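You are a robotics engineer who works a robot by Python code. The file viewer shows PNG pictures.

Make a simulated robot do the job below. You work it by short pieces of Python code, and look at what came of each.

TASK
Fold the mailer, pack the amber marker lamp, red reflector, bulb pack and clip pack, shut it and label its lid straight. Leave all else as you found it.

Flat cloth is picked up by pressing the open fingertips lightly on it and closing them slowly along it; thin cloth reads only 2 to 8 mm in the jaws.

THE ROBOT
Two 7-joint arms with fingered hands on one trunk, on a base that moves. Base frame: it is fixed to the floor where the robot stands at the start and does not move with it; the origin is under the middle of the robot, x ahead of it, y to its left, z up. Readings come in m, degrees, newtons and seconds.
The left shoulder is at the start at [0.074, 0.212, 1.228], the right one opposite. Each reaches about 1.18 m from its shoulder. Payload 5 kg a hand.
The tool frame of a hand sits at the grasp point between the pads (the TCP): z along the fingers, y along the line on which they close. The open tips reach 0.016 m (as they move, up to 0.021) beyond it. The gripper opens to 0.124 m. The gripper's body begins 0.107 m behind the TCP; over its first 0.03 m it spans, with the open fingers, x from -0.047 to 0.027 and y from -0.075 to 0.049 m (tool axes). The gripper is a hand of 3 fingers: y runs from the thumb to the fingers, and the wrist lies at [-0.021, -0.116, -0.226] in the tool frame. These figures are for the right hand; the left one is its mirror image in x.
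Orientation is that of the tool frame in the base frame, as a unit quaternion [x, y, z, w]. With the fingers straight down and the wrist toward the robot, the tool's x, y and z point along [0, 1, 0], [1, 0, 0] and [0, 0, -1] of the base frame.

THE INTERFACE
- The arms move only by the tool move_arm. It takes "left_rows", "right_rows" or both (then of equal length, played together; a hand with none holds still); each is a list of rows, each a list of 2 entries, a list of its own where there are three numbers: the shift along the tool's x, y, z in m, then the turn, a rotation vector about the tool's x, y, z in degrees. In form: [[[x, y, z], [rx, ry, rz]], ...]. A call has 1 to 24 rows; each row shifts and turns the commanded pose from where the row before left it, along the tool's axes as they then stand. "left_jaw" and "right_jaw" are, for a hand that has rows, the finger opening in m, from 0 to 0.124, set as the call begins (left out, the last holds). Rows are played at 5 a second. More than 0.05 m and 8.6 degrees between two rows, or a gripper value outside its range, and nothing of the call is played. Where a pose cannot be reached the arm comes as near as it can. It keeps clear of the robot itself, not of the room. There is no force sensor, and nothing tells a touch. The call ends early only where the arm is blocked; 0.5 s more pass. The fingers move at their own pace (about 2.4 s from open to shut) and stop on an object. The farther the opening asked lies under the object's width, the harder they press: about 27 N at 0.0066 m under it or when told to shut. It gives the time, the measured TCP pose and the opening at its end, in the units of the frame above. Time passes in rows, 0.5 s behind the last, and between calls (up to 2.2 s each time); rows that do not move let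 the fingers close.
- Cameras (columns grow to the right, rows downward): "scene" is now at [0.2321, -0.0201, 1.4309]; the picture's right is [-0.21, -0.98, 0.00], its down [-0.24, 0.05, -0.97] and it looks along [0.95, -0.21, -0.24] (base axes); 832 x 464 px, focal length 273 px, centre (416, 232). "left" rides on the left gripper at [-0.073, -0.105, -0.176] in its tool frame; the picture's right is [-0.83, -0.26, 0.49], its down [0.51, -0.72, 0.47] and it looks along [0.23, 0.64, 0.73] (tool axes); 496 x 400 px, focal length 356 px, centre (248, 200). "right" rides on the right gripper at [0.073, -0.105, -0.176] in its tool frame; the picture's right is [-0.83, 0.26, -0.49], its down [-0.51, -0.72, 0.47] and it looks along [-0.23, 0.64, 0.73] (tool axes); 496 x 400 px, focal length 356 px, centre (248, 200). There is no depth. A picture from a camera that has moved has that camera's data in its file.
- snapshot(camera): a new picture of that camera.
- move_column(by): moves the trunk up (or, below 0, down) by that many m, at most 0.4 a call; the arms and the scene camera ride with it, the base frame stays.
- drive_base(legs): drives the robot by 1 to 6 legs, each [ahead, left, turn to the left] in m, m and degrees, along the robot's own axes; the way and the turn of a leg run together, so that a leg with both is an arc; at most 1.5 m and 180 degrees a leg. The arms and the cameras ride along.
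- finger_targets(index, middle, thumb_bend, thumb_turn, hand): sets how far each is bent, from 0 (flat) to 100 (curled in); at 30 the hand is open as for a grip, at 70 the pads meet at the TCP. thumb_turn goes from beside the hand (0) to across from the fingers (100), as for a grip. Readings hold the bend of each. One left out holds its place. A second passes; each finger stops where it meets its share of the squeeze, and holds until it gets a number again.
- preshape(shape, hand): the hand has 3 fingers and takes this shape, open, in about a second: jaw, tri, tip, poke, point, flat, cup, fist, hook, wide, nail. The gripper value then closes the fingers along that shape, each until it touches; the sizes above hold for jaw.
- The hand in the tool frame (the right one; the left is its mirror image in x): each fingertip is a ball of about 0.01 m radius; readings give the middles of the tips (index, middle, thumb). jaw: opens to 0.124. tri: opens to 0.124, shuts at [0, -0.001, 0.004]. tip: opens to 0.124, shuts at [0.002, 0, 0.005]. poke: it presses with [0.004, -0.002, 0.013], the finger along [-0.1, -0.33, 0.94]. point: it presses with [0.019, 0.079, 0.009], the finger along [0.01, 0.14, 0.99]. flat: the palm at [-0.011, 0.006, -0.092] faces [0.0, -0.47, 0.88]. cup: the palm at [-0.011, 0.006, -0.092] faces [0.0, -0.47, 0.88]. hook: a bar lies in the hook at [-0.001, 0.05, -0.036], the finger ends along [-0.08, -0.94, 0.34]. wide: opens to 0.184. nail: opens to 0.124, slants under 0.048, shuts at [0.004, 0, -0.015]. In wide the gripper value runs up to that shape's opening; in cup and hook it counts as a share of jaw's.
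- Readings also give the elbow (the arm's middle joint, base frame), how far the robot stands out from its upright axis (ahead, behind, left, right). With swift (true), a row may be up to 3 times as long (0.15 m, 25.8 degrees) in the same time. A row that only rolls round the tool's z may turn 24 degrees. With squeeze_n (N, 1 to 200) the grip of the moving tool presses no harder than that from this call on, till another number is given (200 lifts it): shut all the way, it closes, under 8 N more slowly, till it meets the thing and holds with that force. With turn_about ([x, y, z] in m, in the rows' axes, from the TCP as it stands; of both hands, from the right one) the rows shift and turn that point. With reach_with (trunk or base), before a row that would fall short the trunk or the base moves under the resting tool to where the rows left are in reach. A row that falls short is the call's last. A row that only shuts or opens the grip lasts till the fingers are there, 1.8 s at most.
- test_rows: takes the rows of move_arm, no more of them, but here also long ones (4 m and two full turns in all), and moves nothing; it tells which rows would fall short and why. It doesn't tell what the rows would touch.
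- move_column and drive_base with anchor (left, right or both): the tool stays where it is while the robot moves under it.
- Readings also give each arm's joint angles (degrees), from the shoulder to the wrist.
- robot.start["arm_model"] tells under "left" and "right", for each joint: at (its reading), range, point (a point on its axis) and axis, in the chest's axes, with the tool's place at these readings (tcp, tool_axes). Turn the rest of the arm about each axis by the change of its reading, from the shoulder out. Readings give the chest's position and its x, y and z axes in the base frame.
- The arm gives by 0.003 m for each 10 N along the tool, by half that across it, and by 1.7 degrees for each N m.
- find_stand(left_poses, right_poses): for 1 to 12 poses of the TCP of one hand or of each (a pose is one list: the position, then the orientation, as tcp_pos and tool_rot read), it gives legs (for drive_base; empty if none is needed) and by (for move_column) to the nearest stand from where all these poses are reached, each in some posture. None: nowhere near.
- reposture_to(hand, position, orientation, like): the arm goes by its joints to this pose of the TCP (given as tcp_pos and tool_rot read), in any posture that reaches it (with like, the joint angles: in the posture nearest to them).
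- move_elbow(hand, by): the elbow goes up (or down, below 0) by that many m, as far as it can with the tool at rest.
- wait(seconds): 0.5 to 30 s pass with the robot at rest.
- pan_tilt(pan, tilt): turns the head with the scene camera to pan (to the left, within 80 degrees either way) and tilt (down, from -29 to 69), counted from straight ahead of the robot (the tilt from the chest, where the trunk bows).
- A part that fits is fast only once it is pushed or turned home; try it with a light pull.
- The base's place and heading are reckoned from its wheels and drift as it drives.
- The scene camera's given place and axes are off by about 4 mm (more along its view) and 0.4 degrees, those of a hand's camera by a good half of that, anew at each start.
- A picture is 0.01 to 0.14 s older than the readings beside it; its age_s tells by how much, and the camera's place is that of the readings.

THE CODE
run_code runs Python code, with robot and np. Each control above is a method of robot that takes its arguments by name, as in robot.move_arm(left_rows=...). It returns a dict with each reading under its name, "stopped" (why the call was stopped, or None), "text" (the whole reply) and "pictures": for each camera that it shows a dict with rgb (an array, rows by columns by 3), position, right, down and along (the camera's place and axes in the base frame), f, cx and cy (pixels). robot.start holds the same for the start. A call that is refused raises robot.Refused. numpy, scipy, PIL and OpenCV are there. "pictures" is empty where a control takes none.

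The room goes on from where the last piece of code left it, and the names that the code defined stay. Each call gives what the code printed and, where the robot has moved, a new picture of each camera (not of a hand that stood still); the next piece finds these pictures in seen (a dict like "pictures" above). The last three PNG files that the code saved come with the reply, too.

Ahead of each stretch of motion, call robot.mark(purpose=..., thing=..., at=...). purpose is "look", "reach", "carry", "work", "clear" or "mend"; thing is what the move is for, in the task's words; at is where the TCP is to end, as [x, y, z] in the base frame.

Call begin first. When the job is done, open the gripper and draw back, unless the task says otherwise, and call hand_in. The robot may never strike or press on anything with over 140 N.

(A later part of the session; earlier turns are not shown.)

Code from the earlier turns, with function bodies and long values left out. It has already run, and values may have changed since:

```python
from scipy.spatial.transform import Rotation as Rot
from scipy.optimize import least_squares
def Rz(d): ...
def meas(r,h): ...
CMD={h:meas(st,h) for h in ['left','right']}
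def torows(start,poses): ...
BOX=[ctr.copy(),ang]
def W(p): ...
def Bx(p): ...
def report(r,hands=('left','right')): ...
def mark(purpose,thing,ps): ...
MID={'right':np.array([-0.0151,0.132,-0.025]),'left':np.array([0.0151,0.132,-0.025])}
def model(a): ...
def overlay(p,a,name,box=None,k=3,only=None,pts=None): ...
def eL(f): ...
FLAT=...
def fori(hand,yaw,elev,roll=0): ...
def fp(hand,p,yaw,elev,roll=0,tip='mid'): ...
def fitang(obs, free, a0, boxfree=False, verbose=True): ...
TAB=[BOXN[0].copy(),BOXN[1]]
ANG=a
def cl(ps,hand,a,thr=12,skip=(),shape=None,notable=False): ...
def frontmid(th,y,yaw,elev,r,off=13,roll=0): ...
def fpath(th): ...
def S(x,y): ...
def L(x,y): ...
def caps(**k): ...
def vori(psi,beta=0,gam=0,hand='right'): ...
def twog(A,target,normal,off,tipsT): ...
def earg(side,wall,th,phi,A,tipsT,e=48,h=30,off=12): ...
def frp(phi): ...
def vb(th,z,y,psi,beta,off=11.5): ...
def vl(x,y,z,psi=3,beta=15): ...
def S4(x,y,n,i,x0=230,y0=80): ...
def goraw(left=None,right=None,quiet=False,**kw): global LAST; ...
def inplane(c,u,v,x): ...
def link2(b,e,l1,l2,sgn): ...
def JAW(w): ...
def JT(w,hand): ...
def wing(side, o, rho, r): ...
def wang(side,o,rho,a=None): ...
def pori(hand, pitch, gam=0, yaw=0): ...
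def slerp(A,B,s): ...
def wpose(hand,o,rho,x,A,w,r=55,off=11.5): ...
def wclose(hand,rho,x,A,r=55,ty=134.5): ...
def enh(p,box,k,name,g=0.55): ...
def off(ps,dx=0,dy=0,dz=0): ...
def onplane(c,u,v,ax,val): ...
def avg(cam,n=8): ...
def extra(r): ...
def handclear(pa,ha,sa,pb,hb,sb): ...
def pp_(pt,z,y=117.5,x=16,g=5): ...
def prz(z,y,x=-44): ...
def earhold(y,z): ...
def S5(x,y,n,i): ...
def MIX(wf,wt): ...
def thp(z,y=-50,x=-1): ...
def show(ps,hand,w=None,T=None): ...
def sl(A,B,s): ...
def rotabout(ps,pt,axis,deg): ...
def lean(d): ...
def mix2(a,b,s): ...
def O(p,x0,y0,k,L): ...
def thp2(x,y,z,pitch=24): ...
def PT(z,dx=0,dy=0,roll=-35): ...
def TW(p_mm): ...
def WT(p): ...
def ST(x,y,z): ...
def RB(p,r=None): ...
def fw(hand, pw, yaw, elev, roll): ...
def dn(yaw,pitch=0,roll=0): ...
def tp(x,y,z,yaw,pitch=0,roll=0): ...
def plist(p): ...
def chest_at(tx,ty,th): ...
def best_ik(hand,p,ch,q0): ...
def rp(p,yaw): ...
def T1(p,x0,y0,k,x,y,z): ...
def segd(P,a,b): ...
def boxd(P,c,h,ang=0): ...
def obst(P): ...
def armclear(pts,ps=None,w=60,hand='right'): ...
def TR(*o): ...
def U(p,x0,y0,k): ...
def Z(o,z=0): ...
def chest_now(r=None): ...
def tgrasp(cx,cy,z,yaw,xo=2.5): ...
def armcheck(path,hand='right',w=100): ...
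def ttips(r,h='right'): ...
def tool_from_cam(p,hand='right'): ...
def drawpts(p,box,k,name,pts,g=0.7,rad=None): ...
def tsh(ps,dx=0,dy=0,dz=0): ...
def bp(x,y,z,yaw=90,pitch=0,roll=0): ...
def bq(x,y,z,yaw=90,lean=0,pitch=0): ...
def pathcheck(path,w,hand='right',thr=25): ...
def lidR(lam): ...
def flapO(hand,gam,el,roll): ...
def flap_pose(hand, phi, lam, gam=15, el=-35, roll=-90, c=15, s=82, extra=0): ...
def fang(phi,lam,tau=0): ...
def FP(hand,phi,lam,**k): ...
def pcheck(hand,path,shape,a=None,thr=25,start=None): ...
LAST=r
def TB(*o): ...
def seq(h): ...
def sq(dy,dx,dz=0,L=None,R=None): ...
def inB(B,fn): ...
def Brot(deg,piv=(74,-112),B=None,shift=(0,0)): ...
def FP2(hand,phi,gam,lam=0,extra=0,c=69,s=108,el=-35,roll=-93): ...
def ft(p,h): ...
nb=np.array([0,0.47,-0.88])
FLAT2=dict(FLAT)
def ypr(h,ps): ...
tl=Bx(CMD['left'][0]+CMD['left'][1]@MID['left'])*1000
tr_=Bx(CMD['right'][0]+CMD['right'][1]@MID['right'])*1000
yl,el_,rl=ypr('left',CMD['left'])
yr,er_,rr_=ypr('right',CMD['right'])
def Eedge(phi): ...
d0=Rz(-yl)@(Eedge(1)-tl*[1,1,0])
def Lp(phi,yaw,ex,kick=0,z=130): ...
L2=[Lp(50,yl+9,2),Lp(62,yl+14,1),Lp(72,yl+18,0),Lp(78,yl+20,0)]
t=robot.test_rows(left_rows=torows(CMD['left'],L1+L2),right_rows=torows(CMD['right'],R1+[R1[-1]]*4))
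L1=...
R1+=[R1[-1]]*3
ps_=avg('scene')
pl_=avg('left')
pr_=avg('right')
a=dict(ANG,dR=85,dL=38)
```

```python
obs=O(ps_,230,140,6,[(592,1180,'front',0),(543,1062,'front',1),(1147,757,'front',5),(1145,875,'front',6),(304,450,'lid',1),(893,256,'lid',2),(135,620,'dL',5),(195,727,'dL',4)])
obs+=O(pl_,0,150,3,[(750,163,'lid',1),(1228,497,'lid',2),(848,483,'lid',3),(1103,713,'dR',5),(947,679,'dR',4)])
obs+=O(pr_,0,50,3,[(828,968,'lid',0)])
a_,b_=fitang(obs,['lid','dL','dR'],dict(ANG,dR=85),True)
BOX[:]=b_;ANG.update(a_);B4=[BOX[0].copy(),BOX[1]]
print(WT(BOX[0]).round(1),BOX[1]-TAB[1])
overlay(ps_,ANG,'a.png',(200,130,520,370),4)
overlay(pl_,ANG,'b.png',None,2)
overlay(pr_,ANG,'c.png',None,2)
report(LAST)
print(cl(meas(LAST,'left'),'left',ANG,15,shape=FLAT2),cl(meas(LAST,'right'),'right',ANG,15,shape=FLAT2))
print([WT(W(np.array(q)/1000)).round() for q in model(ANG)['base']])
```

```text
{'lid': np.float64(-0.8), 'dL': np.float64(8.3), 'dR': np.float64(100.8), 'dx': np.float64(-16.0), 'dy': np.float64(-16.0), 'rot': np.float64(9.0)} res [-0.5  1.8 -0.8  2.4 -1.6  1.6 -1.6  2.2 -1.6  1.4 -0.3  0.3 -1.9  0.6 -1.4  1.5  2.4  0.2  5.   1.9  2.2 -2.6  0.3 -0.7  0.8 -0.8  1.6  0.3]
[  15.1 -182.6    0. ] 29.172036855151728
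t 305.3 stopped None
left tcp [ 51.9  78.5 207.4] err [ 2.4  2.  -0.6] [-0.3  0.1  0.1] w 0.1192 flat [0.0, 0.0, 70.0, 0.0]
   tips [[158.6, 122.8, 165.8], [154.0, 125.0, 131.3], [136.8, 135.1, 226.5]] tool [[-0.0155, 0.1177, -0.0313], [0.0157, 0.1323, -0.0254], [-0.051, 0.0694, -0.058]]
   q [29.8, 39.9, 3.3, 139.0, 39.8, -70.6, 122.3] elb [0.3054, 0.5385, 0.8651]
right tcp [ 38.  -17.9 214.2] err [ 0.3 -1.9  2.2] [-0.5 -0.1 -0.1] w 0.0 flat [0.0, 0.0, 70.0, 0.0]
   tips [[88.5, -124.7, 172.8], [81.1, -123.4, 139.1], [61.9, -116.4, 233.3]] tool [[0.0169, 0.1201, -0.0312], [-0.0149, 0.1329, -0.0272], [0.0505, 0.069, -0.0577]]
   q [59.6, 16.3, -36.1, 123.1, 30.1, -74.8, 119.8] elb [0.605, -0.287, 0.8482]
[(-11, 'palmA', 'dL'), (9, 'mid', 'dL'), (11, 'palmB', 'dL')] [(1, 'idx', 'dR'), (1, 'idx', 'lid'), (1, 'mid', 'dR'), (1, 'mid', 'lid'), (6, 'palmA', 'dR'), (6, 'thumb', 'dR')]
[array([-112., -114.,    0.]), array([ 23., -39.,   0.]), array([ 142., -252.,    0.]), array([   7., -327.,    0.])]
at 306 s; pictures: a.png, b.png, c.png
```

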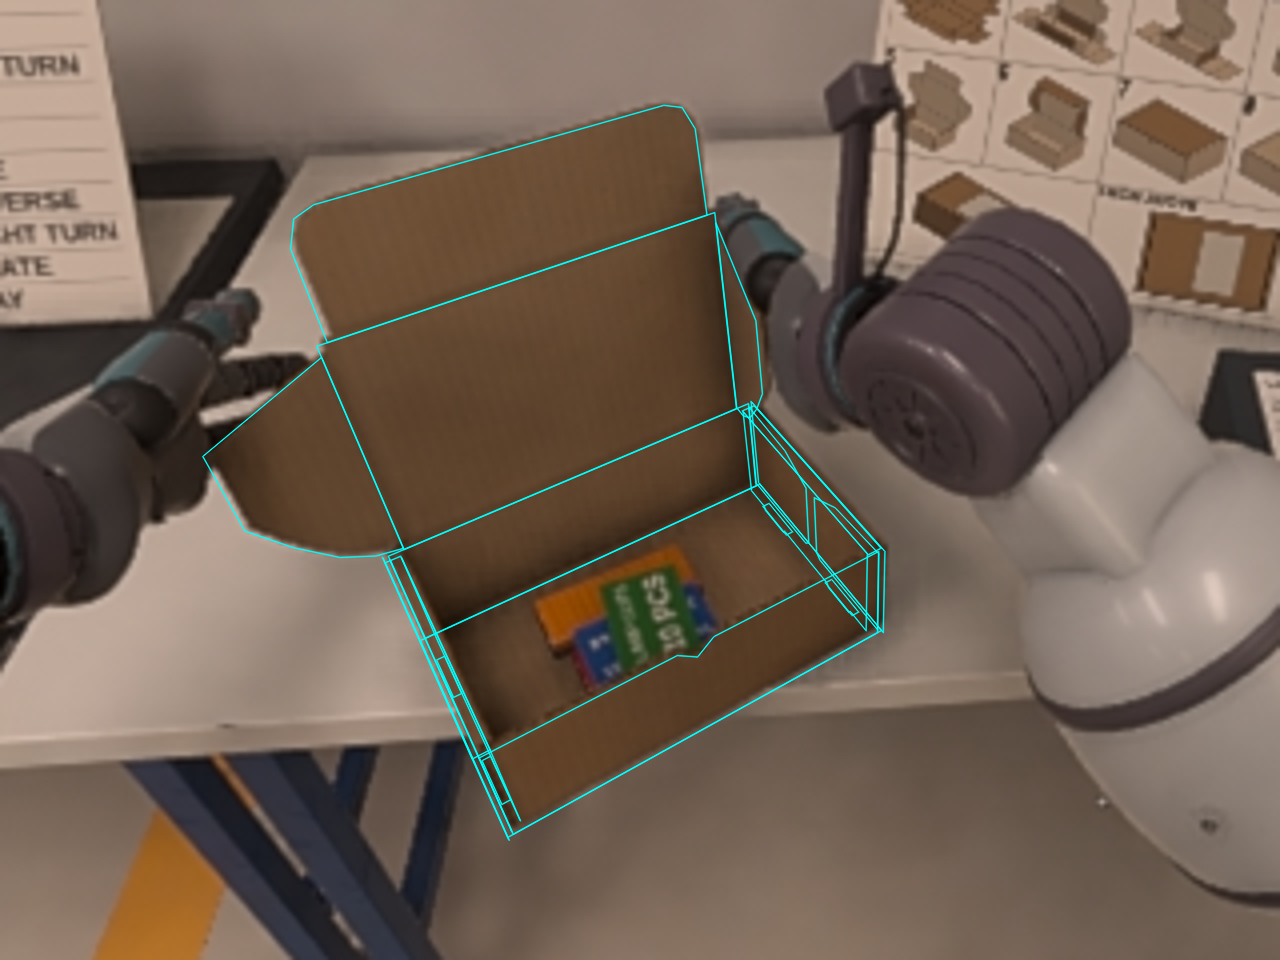

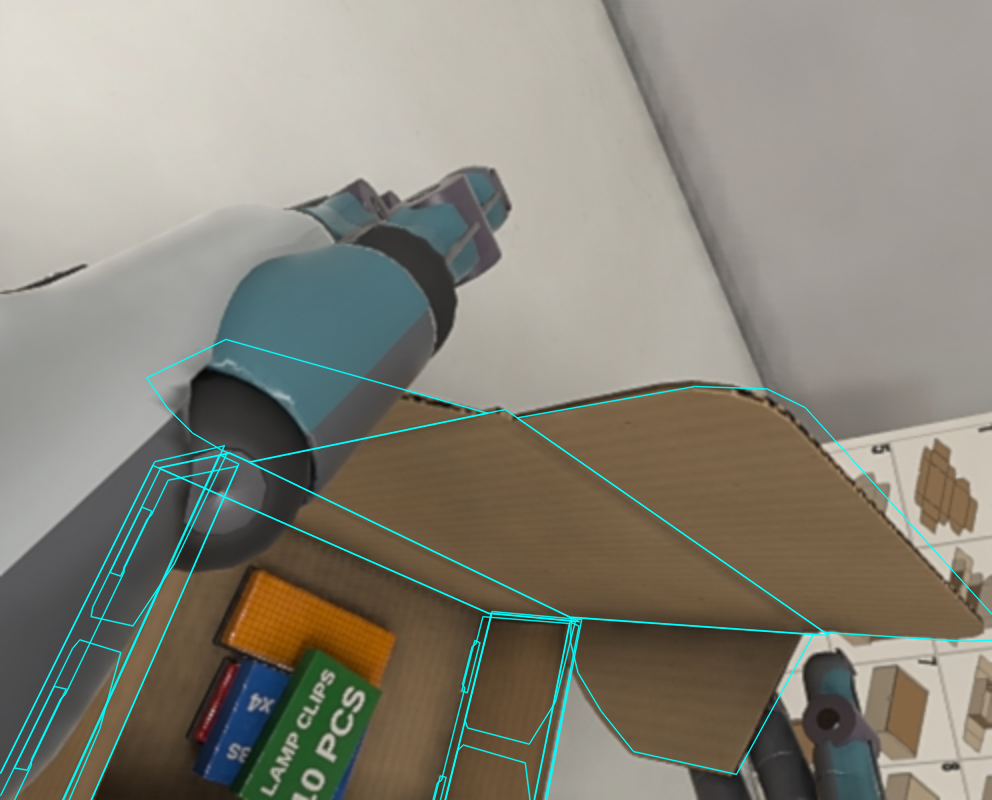

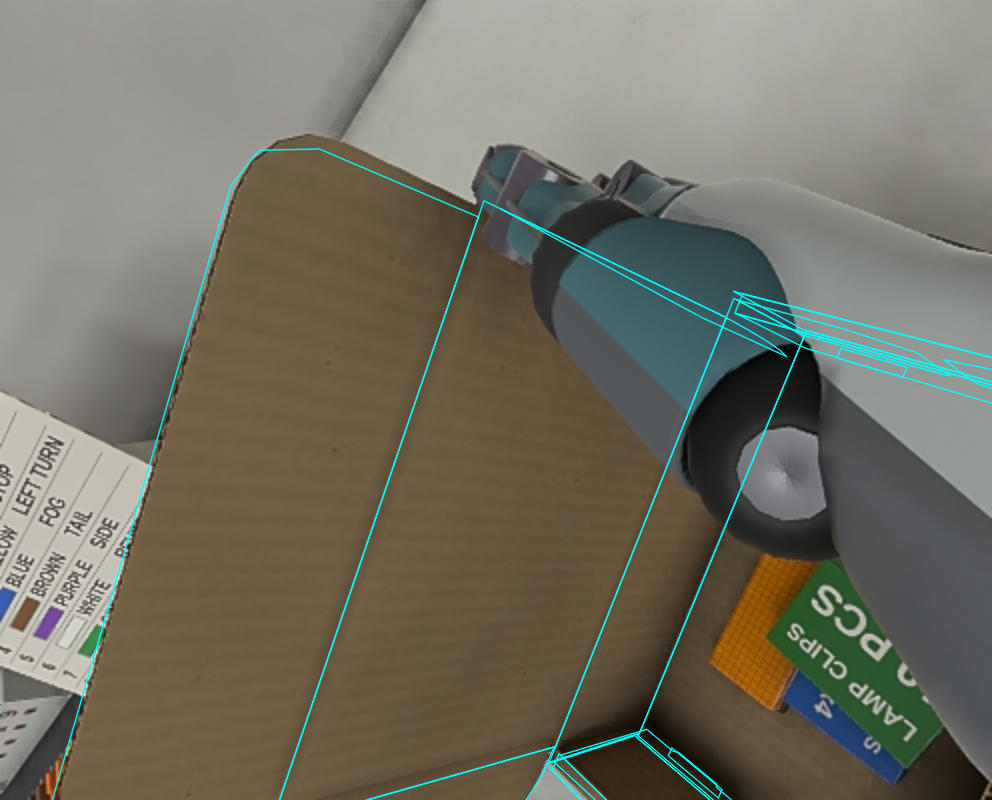

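```python
def tipb(h,ps=None):
    ps=ps or CMD[h];return Bx(ps[0]+ps[1]@MID[h])*1000
tl=tipb('left');tr_=tipb('right');yl,el_,rl=ypr('left',CMD['left']);yr,er_,rr_=ypr('right',CMD['right'])
E0=np.array([68.5,175.3,0]);PR=np.array([78,-111,0]);u_=(PR-E0)/np.linalg.norm(PR-E0)
d1=Rz(-yl)@(E0-tl*[1,1,0]);print(tl,tr_,yl,yr,d1)
def Lq(sq,yaw,dx=0,z=None): return fp('left',E0+u_*sq+[dx,0,0]-Rz(yaw)@d1+[0,0,z or tl[2]],yaw,el_,rl)
def Dphi(ph): return np.sqrt(221**2+66**2+2*221*66*np.cos(np.radians(ph)))
def rotphi(ph): return np.degrees(np.arcsin(66*np.sin(np.radians(ph))/Dphi(ph)))-np.degrees(np.arcsin(66*np.sin(np.radians(8.3))/Dphi(8.3)))
def Rq(yaw): return fp('right',tr_+ (Rz(yr)-Rz(yaw))@np.array([-4,10,0]),yaw,er_,rr_)
S=[(10,2,-18),(12,5,-12),(20,8,-7),(35,4,-4),(48,2,-3),(60,1,-2),(72,1,-1),(84,1,0),(92,1,0),(98,1,0)]
Lc=[];Rc=[]
for ph,ex,yw in S:
    sq=Dphi(8.3)-Dphi(ph)+ex;pL=Lq(sq,yw);pR=Rq(yr-rotphi(ph)*0.9);Lc.append(pL);Rc.append(pR)
    Bk=Brot(-rotphi(ph),(78,-111),B4)
    print(ph,round(sq,1),round(rotphi(ph),1),inB(Bk,lambda:(tipb('left',pL).round().tolist(),cl(pL,'left',dict(ANG,dL=ph),6,shape=FLAT2),cl(pR,'right',dict(ANG,dR=98),4,shape=FLAT2))),handclear(pL,'left',FLAT2,pR,'right',FLAT2)[0])
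t=robot.test_rows(left_rows=torows(CMD['left'],Lc),right_rows=torows(CMD['right'],Rc));print(t['text'])
print(np.abs(np.array(torows(CMD['left'],Lc))).max(0))
q=np.array(LAST['left_joint angles'])
for p in Lc:
    q,e,pts=best_ik('left',p,chest_now(),q);print(q.round(),e)
```

```text
[151.67974668 121.91111479 132.        ] [  82.41699695 -118.41936037  136.        ] -24.2 -18.2 [-97.75525401  14.59978206   0.        ]
10 2.2 0.4 ([155.0, 129.0, 132.0], [(-15, 'palmA', 'dL')], [(-2, 'mid', 'dR'), (-2, 'mid', 'lid'), (-1, 'idx', 'dR'), (-1, 'idx', 'lid'), (3, 'palmA', 'dR'), (3, 'thumb', 'dR')]) (216, 'thumb', 'thumb')
12 5.6 0.8 ([158.0, 136.0, 132.0], [(-16, 'palmA', 'dL')], [(-2, 'mid', 'dR'), (-2, 'mid', 'lid'), (-1, 'idx', 'dR'), (-1, 'idx', 'lid'), (3, 'palmA', 'dR'), (3, 'thumb', 'dR')]) (208, 'thumb', 'thumb')
20 10.5 2.7 ([152.0, 142.0, 132.0], [(-17, 'palmA', 'dL'), (5, 'mid', 'dL')], [(-2, 'mid', 'dR'), (-2, 'mid', 'lid'), (-1, 'idx', 'dR'), (-1, 'idx', 'lid'), (3, 'palmA', 'dR'), (3, 'thumb', 'dR')]) (197, 'thumb', 'thumb')
35 12.8 5.9 ([139.0, 149.0, 132.0], [(-17, 'palmA', 'dL'), (4, 'mid', 'dL')], [(-2, 'idx', 'dR'), (-2, 'mid', 'dR'), (-2, 'mid', 'lid'), (-1, 'idx', 'lid'), (3, 'palmA', 'dR'), (3, 'thumb', 'dR')]) (180, 'wrist', 'wrist')
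48 18.8 8.6 ([128.0, 147.0, 132.0], [(-16, 'palmA', 'dL'), (3, 'mid', 'dL'), (6, 'palmB', 'dL')], [(-2, 'idx', 'dR'), (-2, 'mid', 'dR'), (-2, 'mid', 'lid'), (-1, 'idx', 'lid'), (3, 'thumb', 'dR'), (4, 'palmA', 'dR')]) (163, 'wrist', 'wrist')
60 27.1 10.8 ([120.0, 143.0, 132.0], [(-15, 'palmA', 'dL'), (2, 'mid', 'dL'), (4, 'palmB', 'dL')], [(-3, 'mid', 'dR'), (-2, 'idx', 'dR'), (-2, 'mid', 'lid'), (-1, 'idx', 'lid'), (3, 'thumb', 'dR'), (4, 'palmA', 'dR')]) (146, 'wrist', 'wrist')
72 38.0 12.7 ([114.0, 135.0, 132.0], [(-15, 'palmA', 'dL'), (0, 'mid', 'dL'), (2, 'palmB', 'dL'), (5, 'idx', 'dL')], [(-3, 'mid', 'dR'), (-2, 'idx', 'dR'), (-2, 'mid', 'lid'), (-1, 'idx', 'lid'), (3, 'thumb', 'dR')]) (125, 'wrist', 'wrist')
84 50.3 14.2 ([111.0, 126.0, 132.0], [(-15, 'palmA', 'dL'), (-3, 'mid', 'dL'), (-2, 'thumb', 'lid'), (-1, 'palmB', 'dL'), (1, 'idx', 'dL'), (1, 'thumb', 'dL')], [(-3, 'mid', 'dR'), (-2, 'idx', 'dR'), (-2, 'mid', 'lid'), (-1, 'idx', 'lid'), (3, 'thumb', 'dR')]) (105, 'wrist', 'wrist')
92 59.0 14.9 ([111.0, 118.0, 132.0], [(-15, 'palmA', 'dL'), (-10, 'thumb', 'lid'), (-6, 'thumb', 'tuck'), (-5, 'mid', 'dL'), (-4, 'thumb', 'dL'), (-3, 'idx', 'dL')], [(-3, 'mid', 'dR'), (-2, 'idx', 'dR'), (-2, 'mid', 'lid'), (-1, 'idx', 'lid'), (3, 'thumb', 'dR')]) (94, 'wrist', 'wrist')
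98 65.8 15.2 ([111.0, 111.0, 132.0], [(-15, 'palmA', 'dL'), (-10, 'mid', 'dL'), (-10, 'thumb', 'lid'), (-10, 'thumb', 'tuck'), (-9, 'idx', 'dL'), (-8, 'idx', 'lid')], [(-3, 'mid', 'dR'), (-2, 'idx', 'dR'), (-2, 'mid', 'lid'), (-1, 'idx', 'lid'), (3, 'thumb', 'dR')]) (86, 'wrist', 'wrist')
every row is in reach
left fingertips at the last pose, as now bent (base frame): [[0.933, 0.382, 0.986], [0.929, 0.378, 0.951], [0.912, 0.367, 1.046]]
right fingertips at the last pose, as now bent (base frame): [[1.001, 0.156, 0.991], [0.994, 0.155, 0.958], [0.975, 0.151, 1.052]]
[[0.00663233 0.0086168  0.01137504]
 [5.1062342  3.28435142 1.45031536]]
[ 32.  37.   1. 140.  32. -74. 127.] 5.079027658273347e-08
[ 34.  34.  -2. 140.  24. -79. 131.] 4.803541914083137e-08
[ 36.  32.  -4. 140.  17. -82. 134.] 3.979961656164169e-08
[ 37.  30.  -6. 140.  13. -84. 135.] 2.2313843275829232e-08
[ 38.  29.  -7. 139.  11. -85. 136.] 1.1557796012893303e-08
[ 39.  28.  -8. 139.   9. -86. 137.] 1.3011345464081312e-08
[ 40.  27. -10. 138.   7. -87. 137.] 1.4427335914724771e-08
[ 42.  26. -12. 137.   5. -88. 138.] 1.463972381471827e-08
[ 43.  25. -13. 136.   4. -88. 138.] 5.944672913715685e-09
[ 43.  25. -14. 136.   3. -88. 138.] 4.48342018067409e-09
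at 306 s; pictures: scene
```

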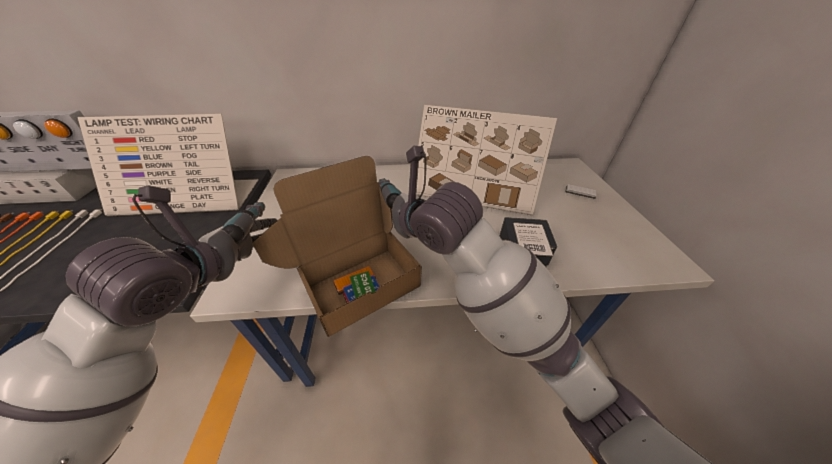

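```python
mark('work','mailer dust flaps',Lc[4])
r=goraw(left=Lc[:5],right=Rc[:5])
ps_=avg('scene');pl_=avg('left');pr_=avg('right')
a=dict(ANG,dR=98,dL=48);Bk=Brot(-rotphi(48),(78,-111),B4)
inB(Bk,lambda:(overlay(ps_,a,'a.png',(200,130,520,370),4),overlay(pl_,a,'b.png',None,2),overlay(pr_,a,'c.png',None,2)))
```

```text
t 307.1 stopped None
left tcp [ 88.6  58.9 207.3] err [ 1.4  1.4 -0.7] [-0.   0.4 -0. ] w 0.1192 flat [0.0, 2.0, 70.0, 0.0]
   tips [[172.4, 138.3, 165.4], [166.3, 132.7, 132.2], [147.8, 142.0, 226.2]] tool [[-0.0155, 0.1177, -0.0313], [0.0152, 0.1283, -0.0206], [-0.051, 0.0694, -0.058]]
   q [38.0, 29.9, -7.0, 139.3, 11.9, -85.3, 136.3] elb [0.3746, 0.4671, 0.8219]
right tcp [ 51.1 -12.1 212.7] err [ 0.7 -1.2  0.7] [-0.4 -0.2 -0.2] w 0.0 flat [0.0, 1.0, 70.0, 0.0]
   tips [[88.0, -123.0, 171.8], [82.2, -115.3, 138.5], [61.9, -112.9, 231.9]] tool [[0.0171, 0.119, -0.0297], [-0.0153, 0.1282, -0.0214], [0.0505, 0.069, -0.0577]]
   q [58.8, 12.6, -38.0, 123.7, 19.3, -78.5, 125.8] elb [0.5982, -0.2541, 0.8395]
at 307 s; pictures: scene, right, left, a.png, b.png, c.png
```

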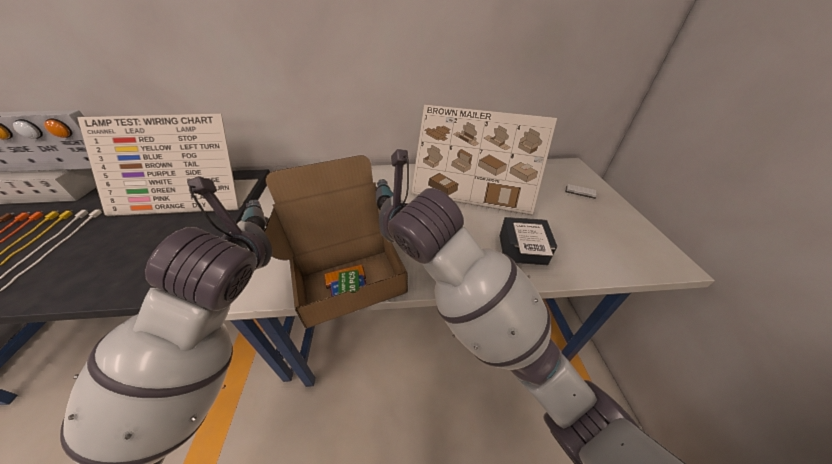

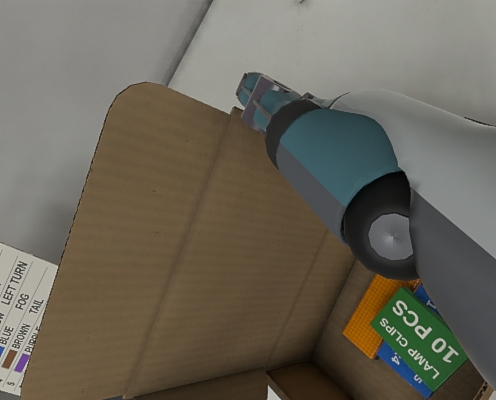

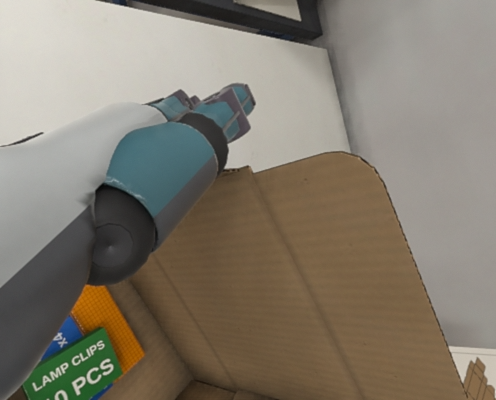

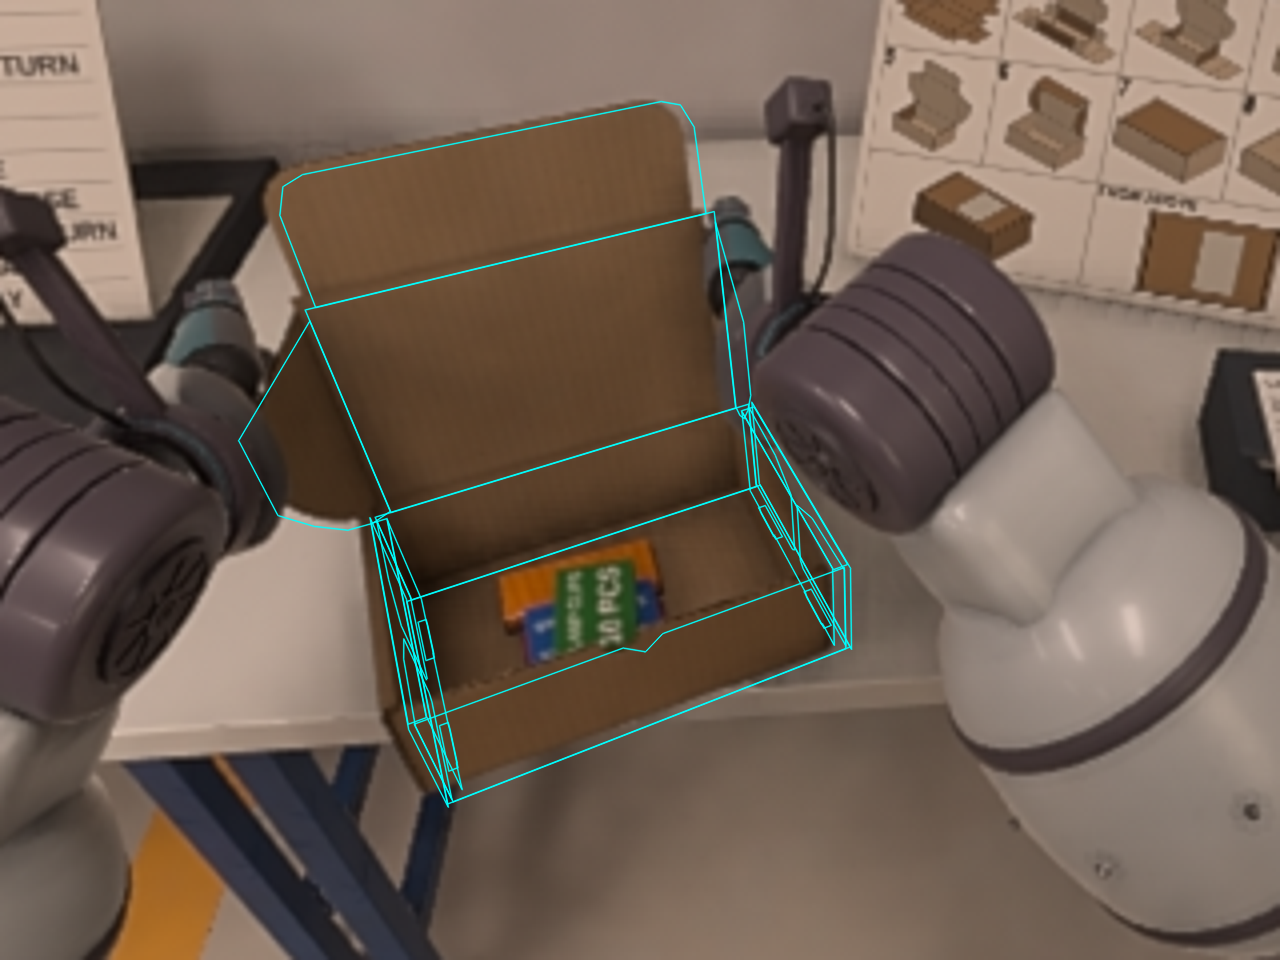

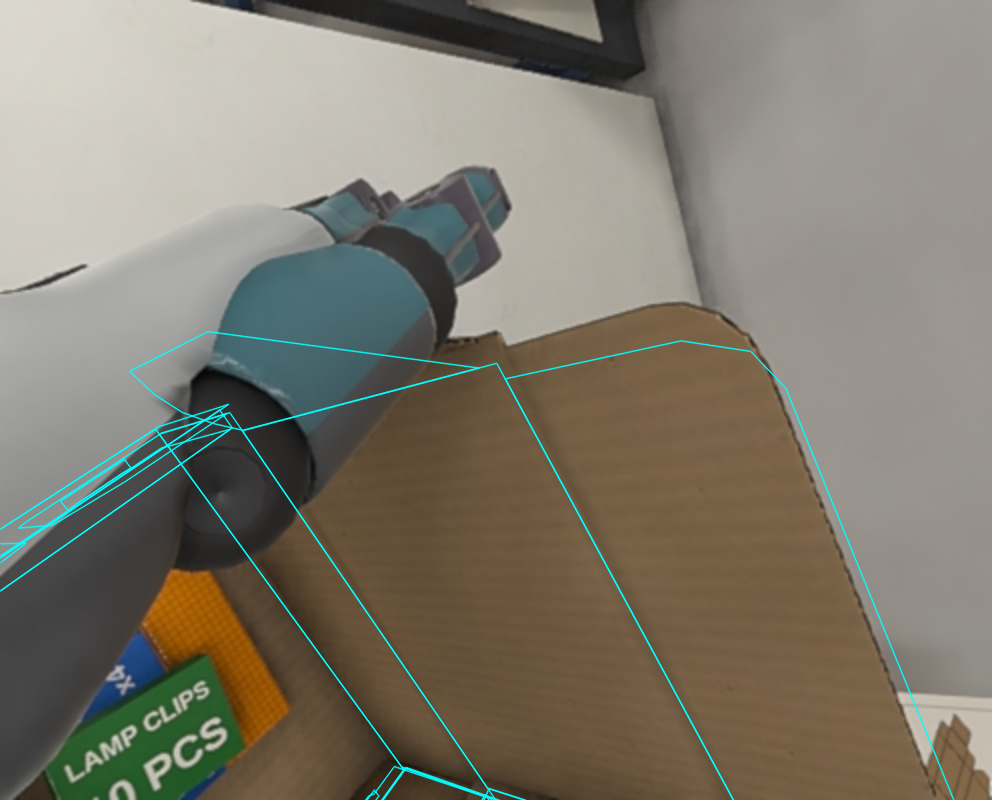

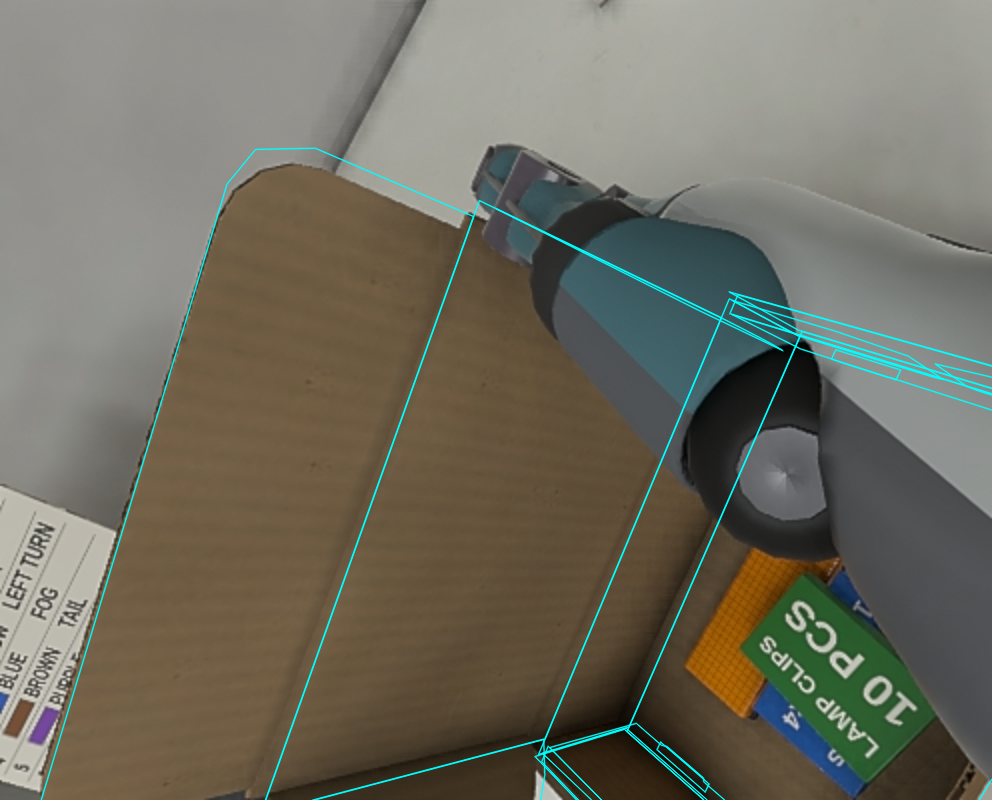

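```python
enh(ps_,(230,140,430,340),6,'a.png',0.6)
enh(pl_,(0,100,496,400),3,'b.png',0.6)
enh(pr_,(0,50,496,400),3,'c.png',0.6)
```

```text
at 307 s; pictures: a.png, b.png, c.png
```

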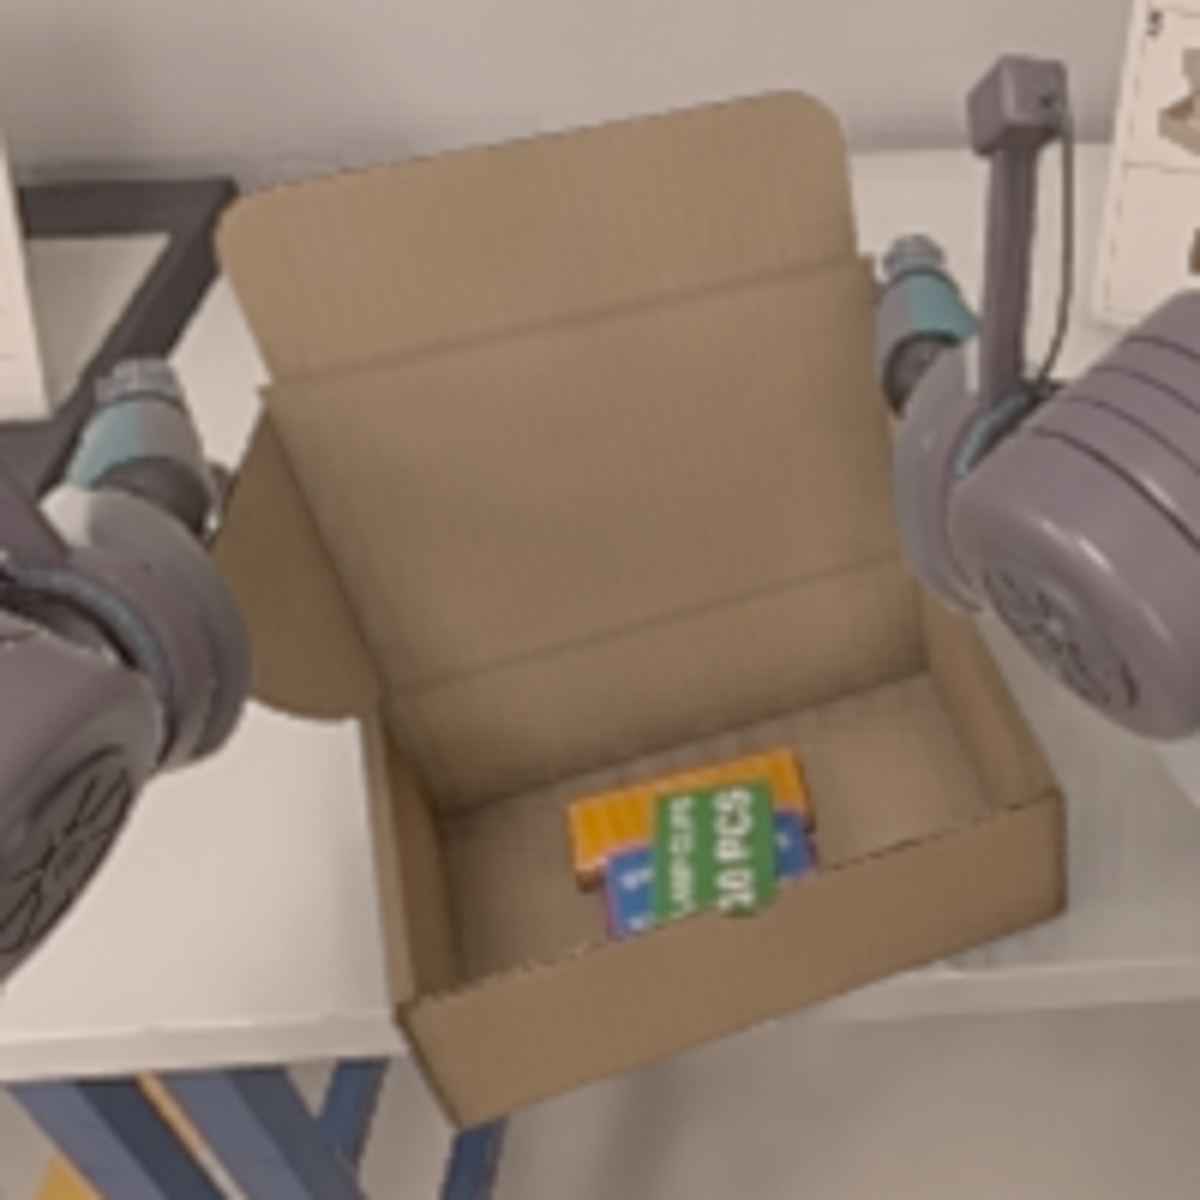

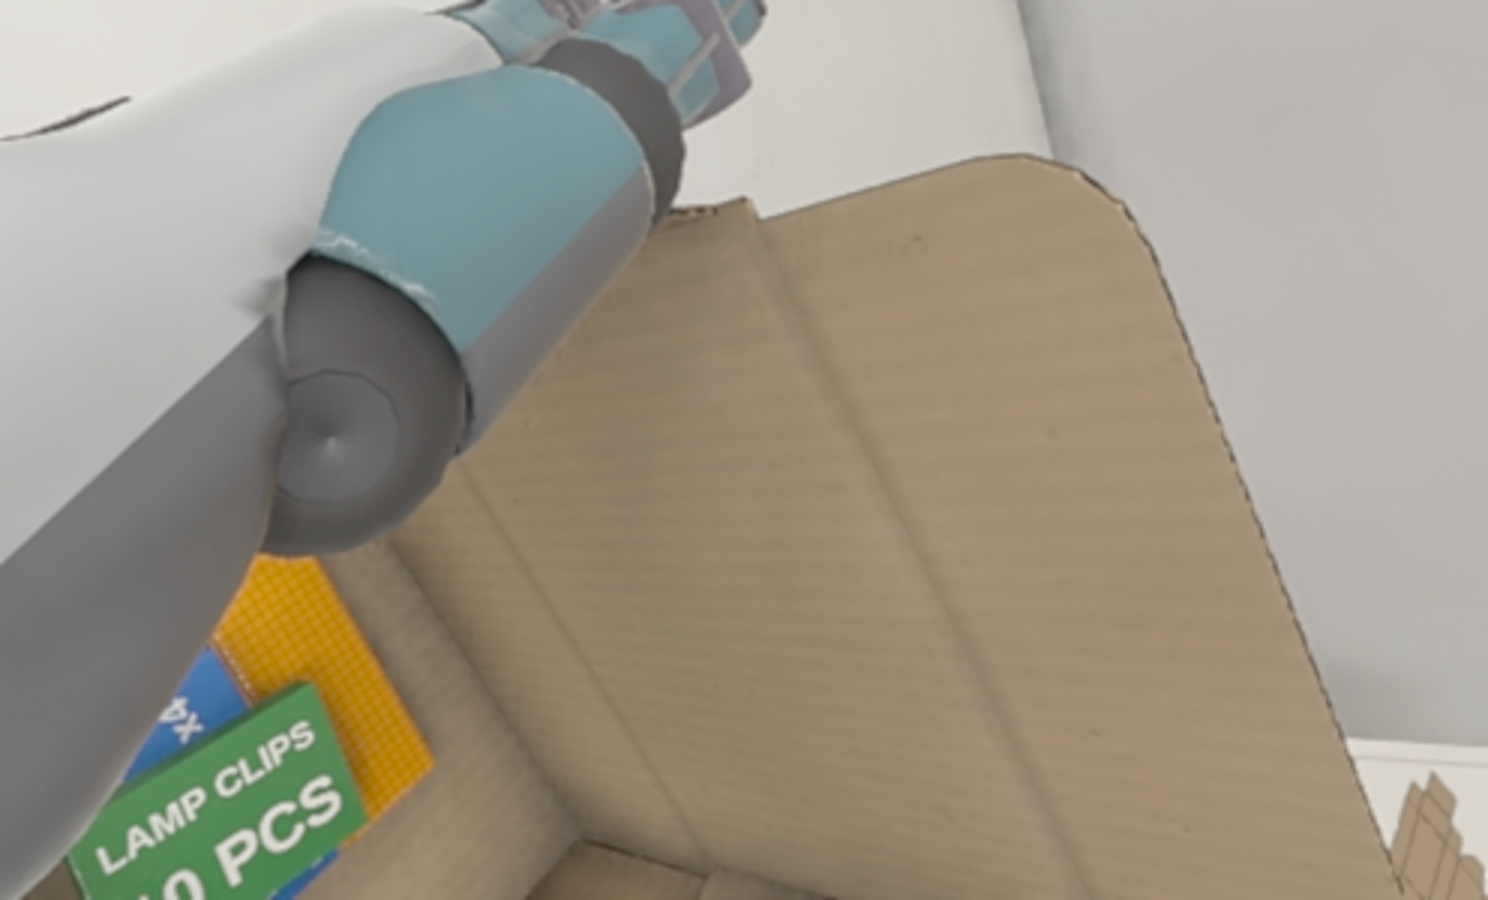

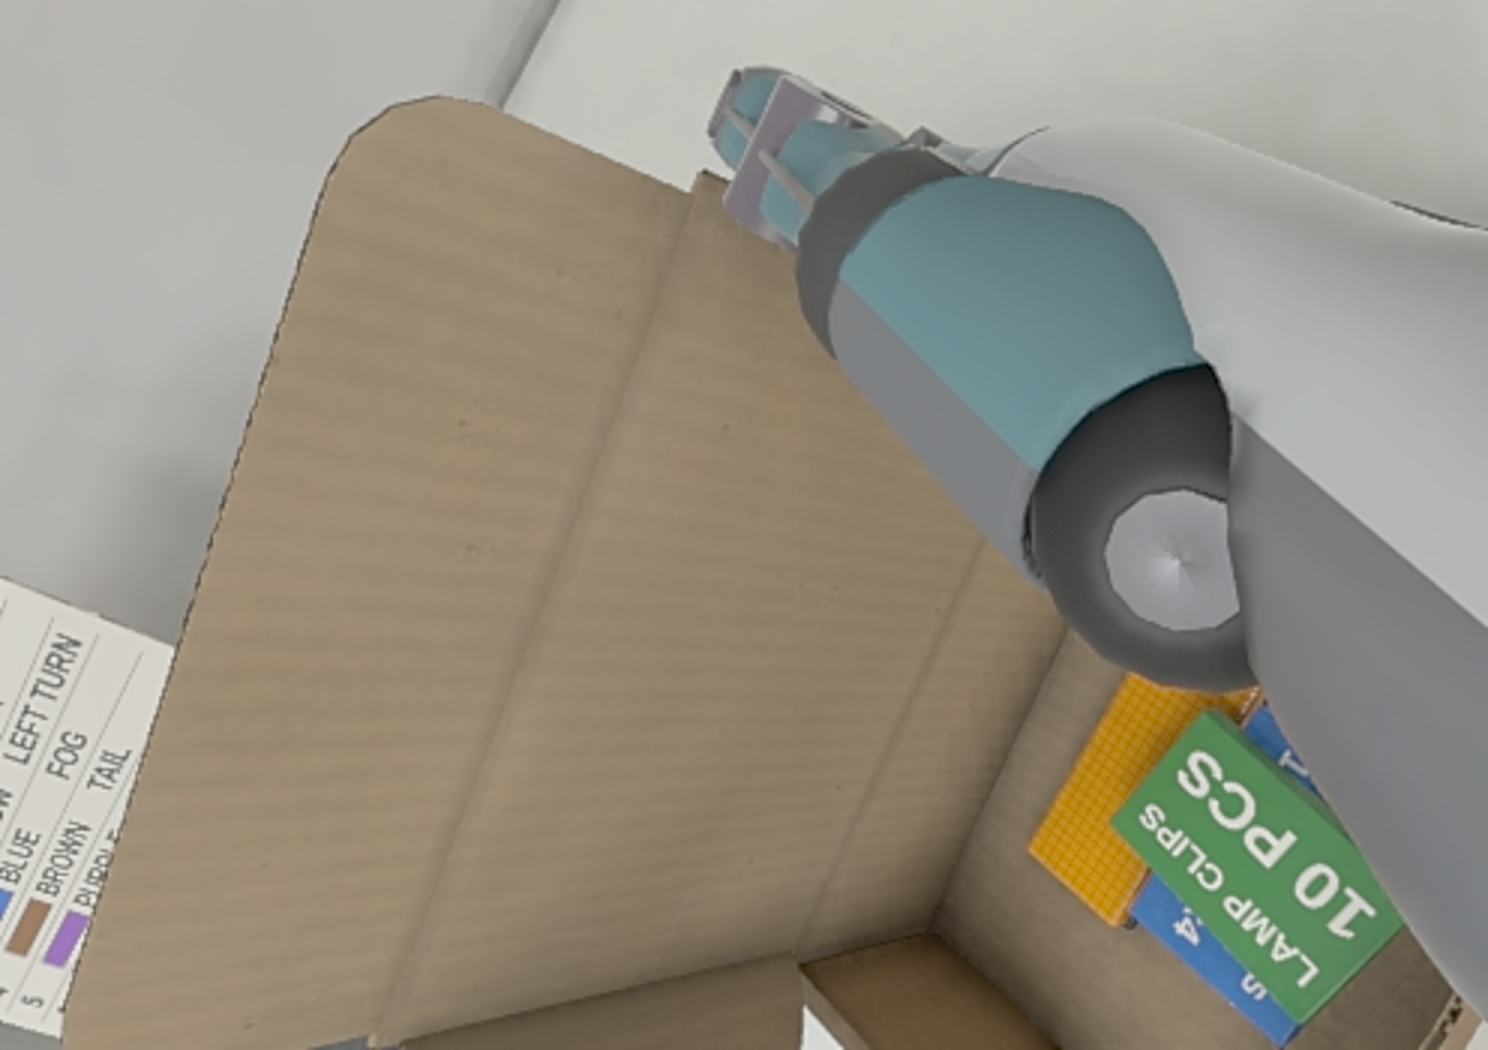

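```python
obs=O(ps_,230,140,6,[(458,1130,'front',0),(398,1016,'front',1),(1064,793,'front',5),(1066,910,'front',6),(259,389,'lid',1),(872,257,'lid',2)])
obs+=O(pl_,0,100,3,[(748,198,'lid',1),(712,870,'lid',3)])
obs+=O(pr_,0,50,3,[(703,170,'lid',2),(370,1046,'lid',1),(797,950,'lid',0)])
a_,b_=fitang(obs,['lid'],dict(ANG,dR=100,dL=60),True)
BOX[:]=b_;ANG.update(a_);B5=[BOX[0].copy(),BOX[1]]
print(WT(BOX[0]).round(1),BOX[1]-TAB[1])
overlay(ps_,ANG,'a.png',(230,140,430,340),6)
overlay(pl_,ANG,'b.png',None,2)
overlay(pr_,ANG,'c.png',None,2)
report(LAST)
print(cl(meas(LAST,'left'),'left',ANG,15,shape=FLAT2),cl(meas(LAST,'right'),'right',ANG,15,shape=FLAT2))
print(ypr('left',CMD['left']),ypr('right',CMD['right']),tipb('left'),tipb('right'))
```

```text
{'lid': np.float64(-1.4), 'dx': np.float64(22.6), 'dy': np.float64(17.4), 'rot': np.float64(-10.7)} res [ 1.3  0.7  1.1  0.2 -0.6  1.2 -0.2  2.   0.2  0.5  0.9  0.1  4.4 -0.3  3.9  0.6  0.7  0.6 -0.6  3.3 -0.5  1.2]
[  26.3 -156.4    0. ] 18.4815423471991
t 307.1 stopped None
left tcp [ 57.2  53.  207.3] err [ 1.2  1.6 -0.7] [-0.   0.4 -0. ] w 0.1192 flat [0.0, 2.0, 70.0, 0.0]
   tips [[124.8, 146.5, 165.4], [119.8, 139.9, 132.2], [100.0, 145.7, 226.2]] tool [[-0.0155, 0.1177, -0.0313], [0.0152, 0.1283, -0.0206], [-0.051, 0.0694, -0.058]]
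   q [38.0, 29.9, -7.0, 139.3, 11.9, -85.3, 136.3] elb [0.3746, 0.4671, 0.8219]
right tcp [ 33.5 -23.7 212.7] err [ 1.  -1.   0.7] [-0.4 -0.2 -0.2] w 0.0 flat [0.0, 1.0, 70.0, 0.0]
   tips [[90.4, -125.8, 171.8], [83.2, -119.3, 138.5], [62.8, -120.7, 231.9]] tool [[0.0171, 0.119, -0.0297], [-0.0153, 0.1282, -0.0214], [0.0505, 0.069, -0.0577]]
   q [58.8, 12.6, -38.0, 123.7, 19.3, -78.5, 125.8] elb [0.5982, -0.2541, 0.8395]
[(-10, 'palmA', 'dL'), (6, 'mid', 'dL'), (7, 'palmB', 'dL'), (12, 'idx', 'dL')] [(4, 'mid', 'dR'), (4, 'mid', 'lid'), (5, 'idx', 'dR'), (5, 'idx', 'lid'), (8, 'thumb', 'dR'), (8, 'thumb', 'lid')]
[  7.7 -35.  -93. ] [-15.2 -35.  -93. ] [118.78023786 143.91499246 132.        ] [  82.58686446 -122.64636974  136.        ]
at 307 s; pictures: a.png, b.png, c.png
```

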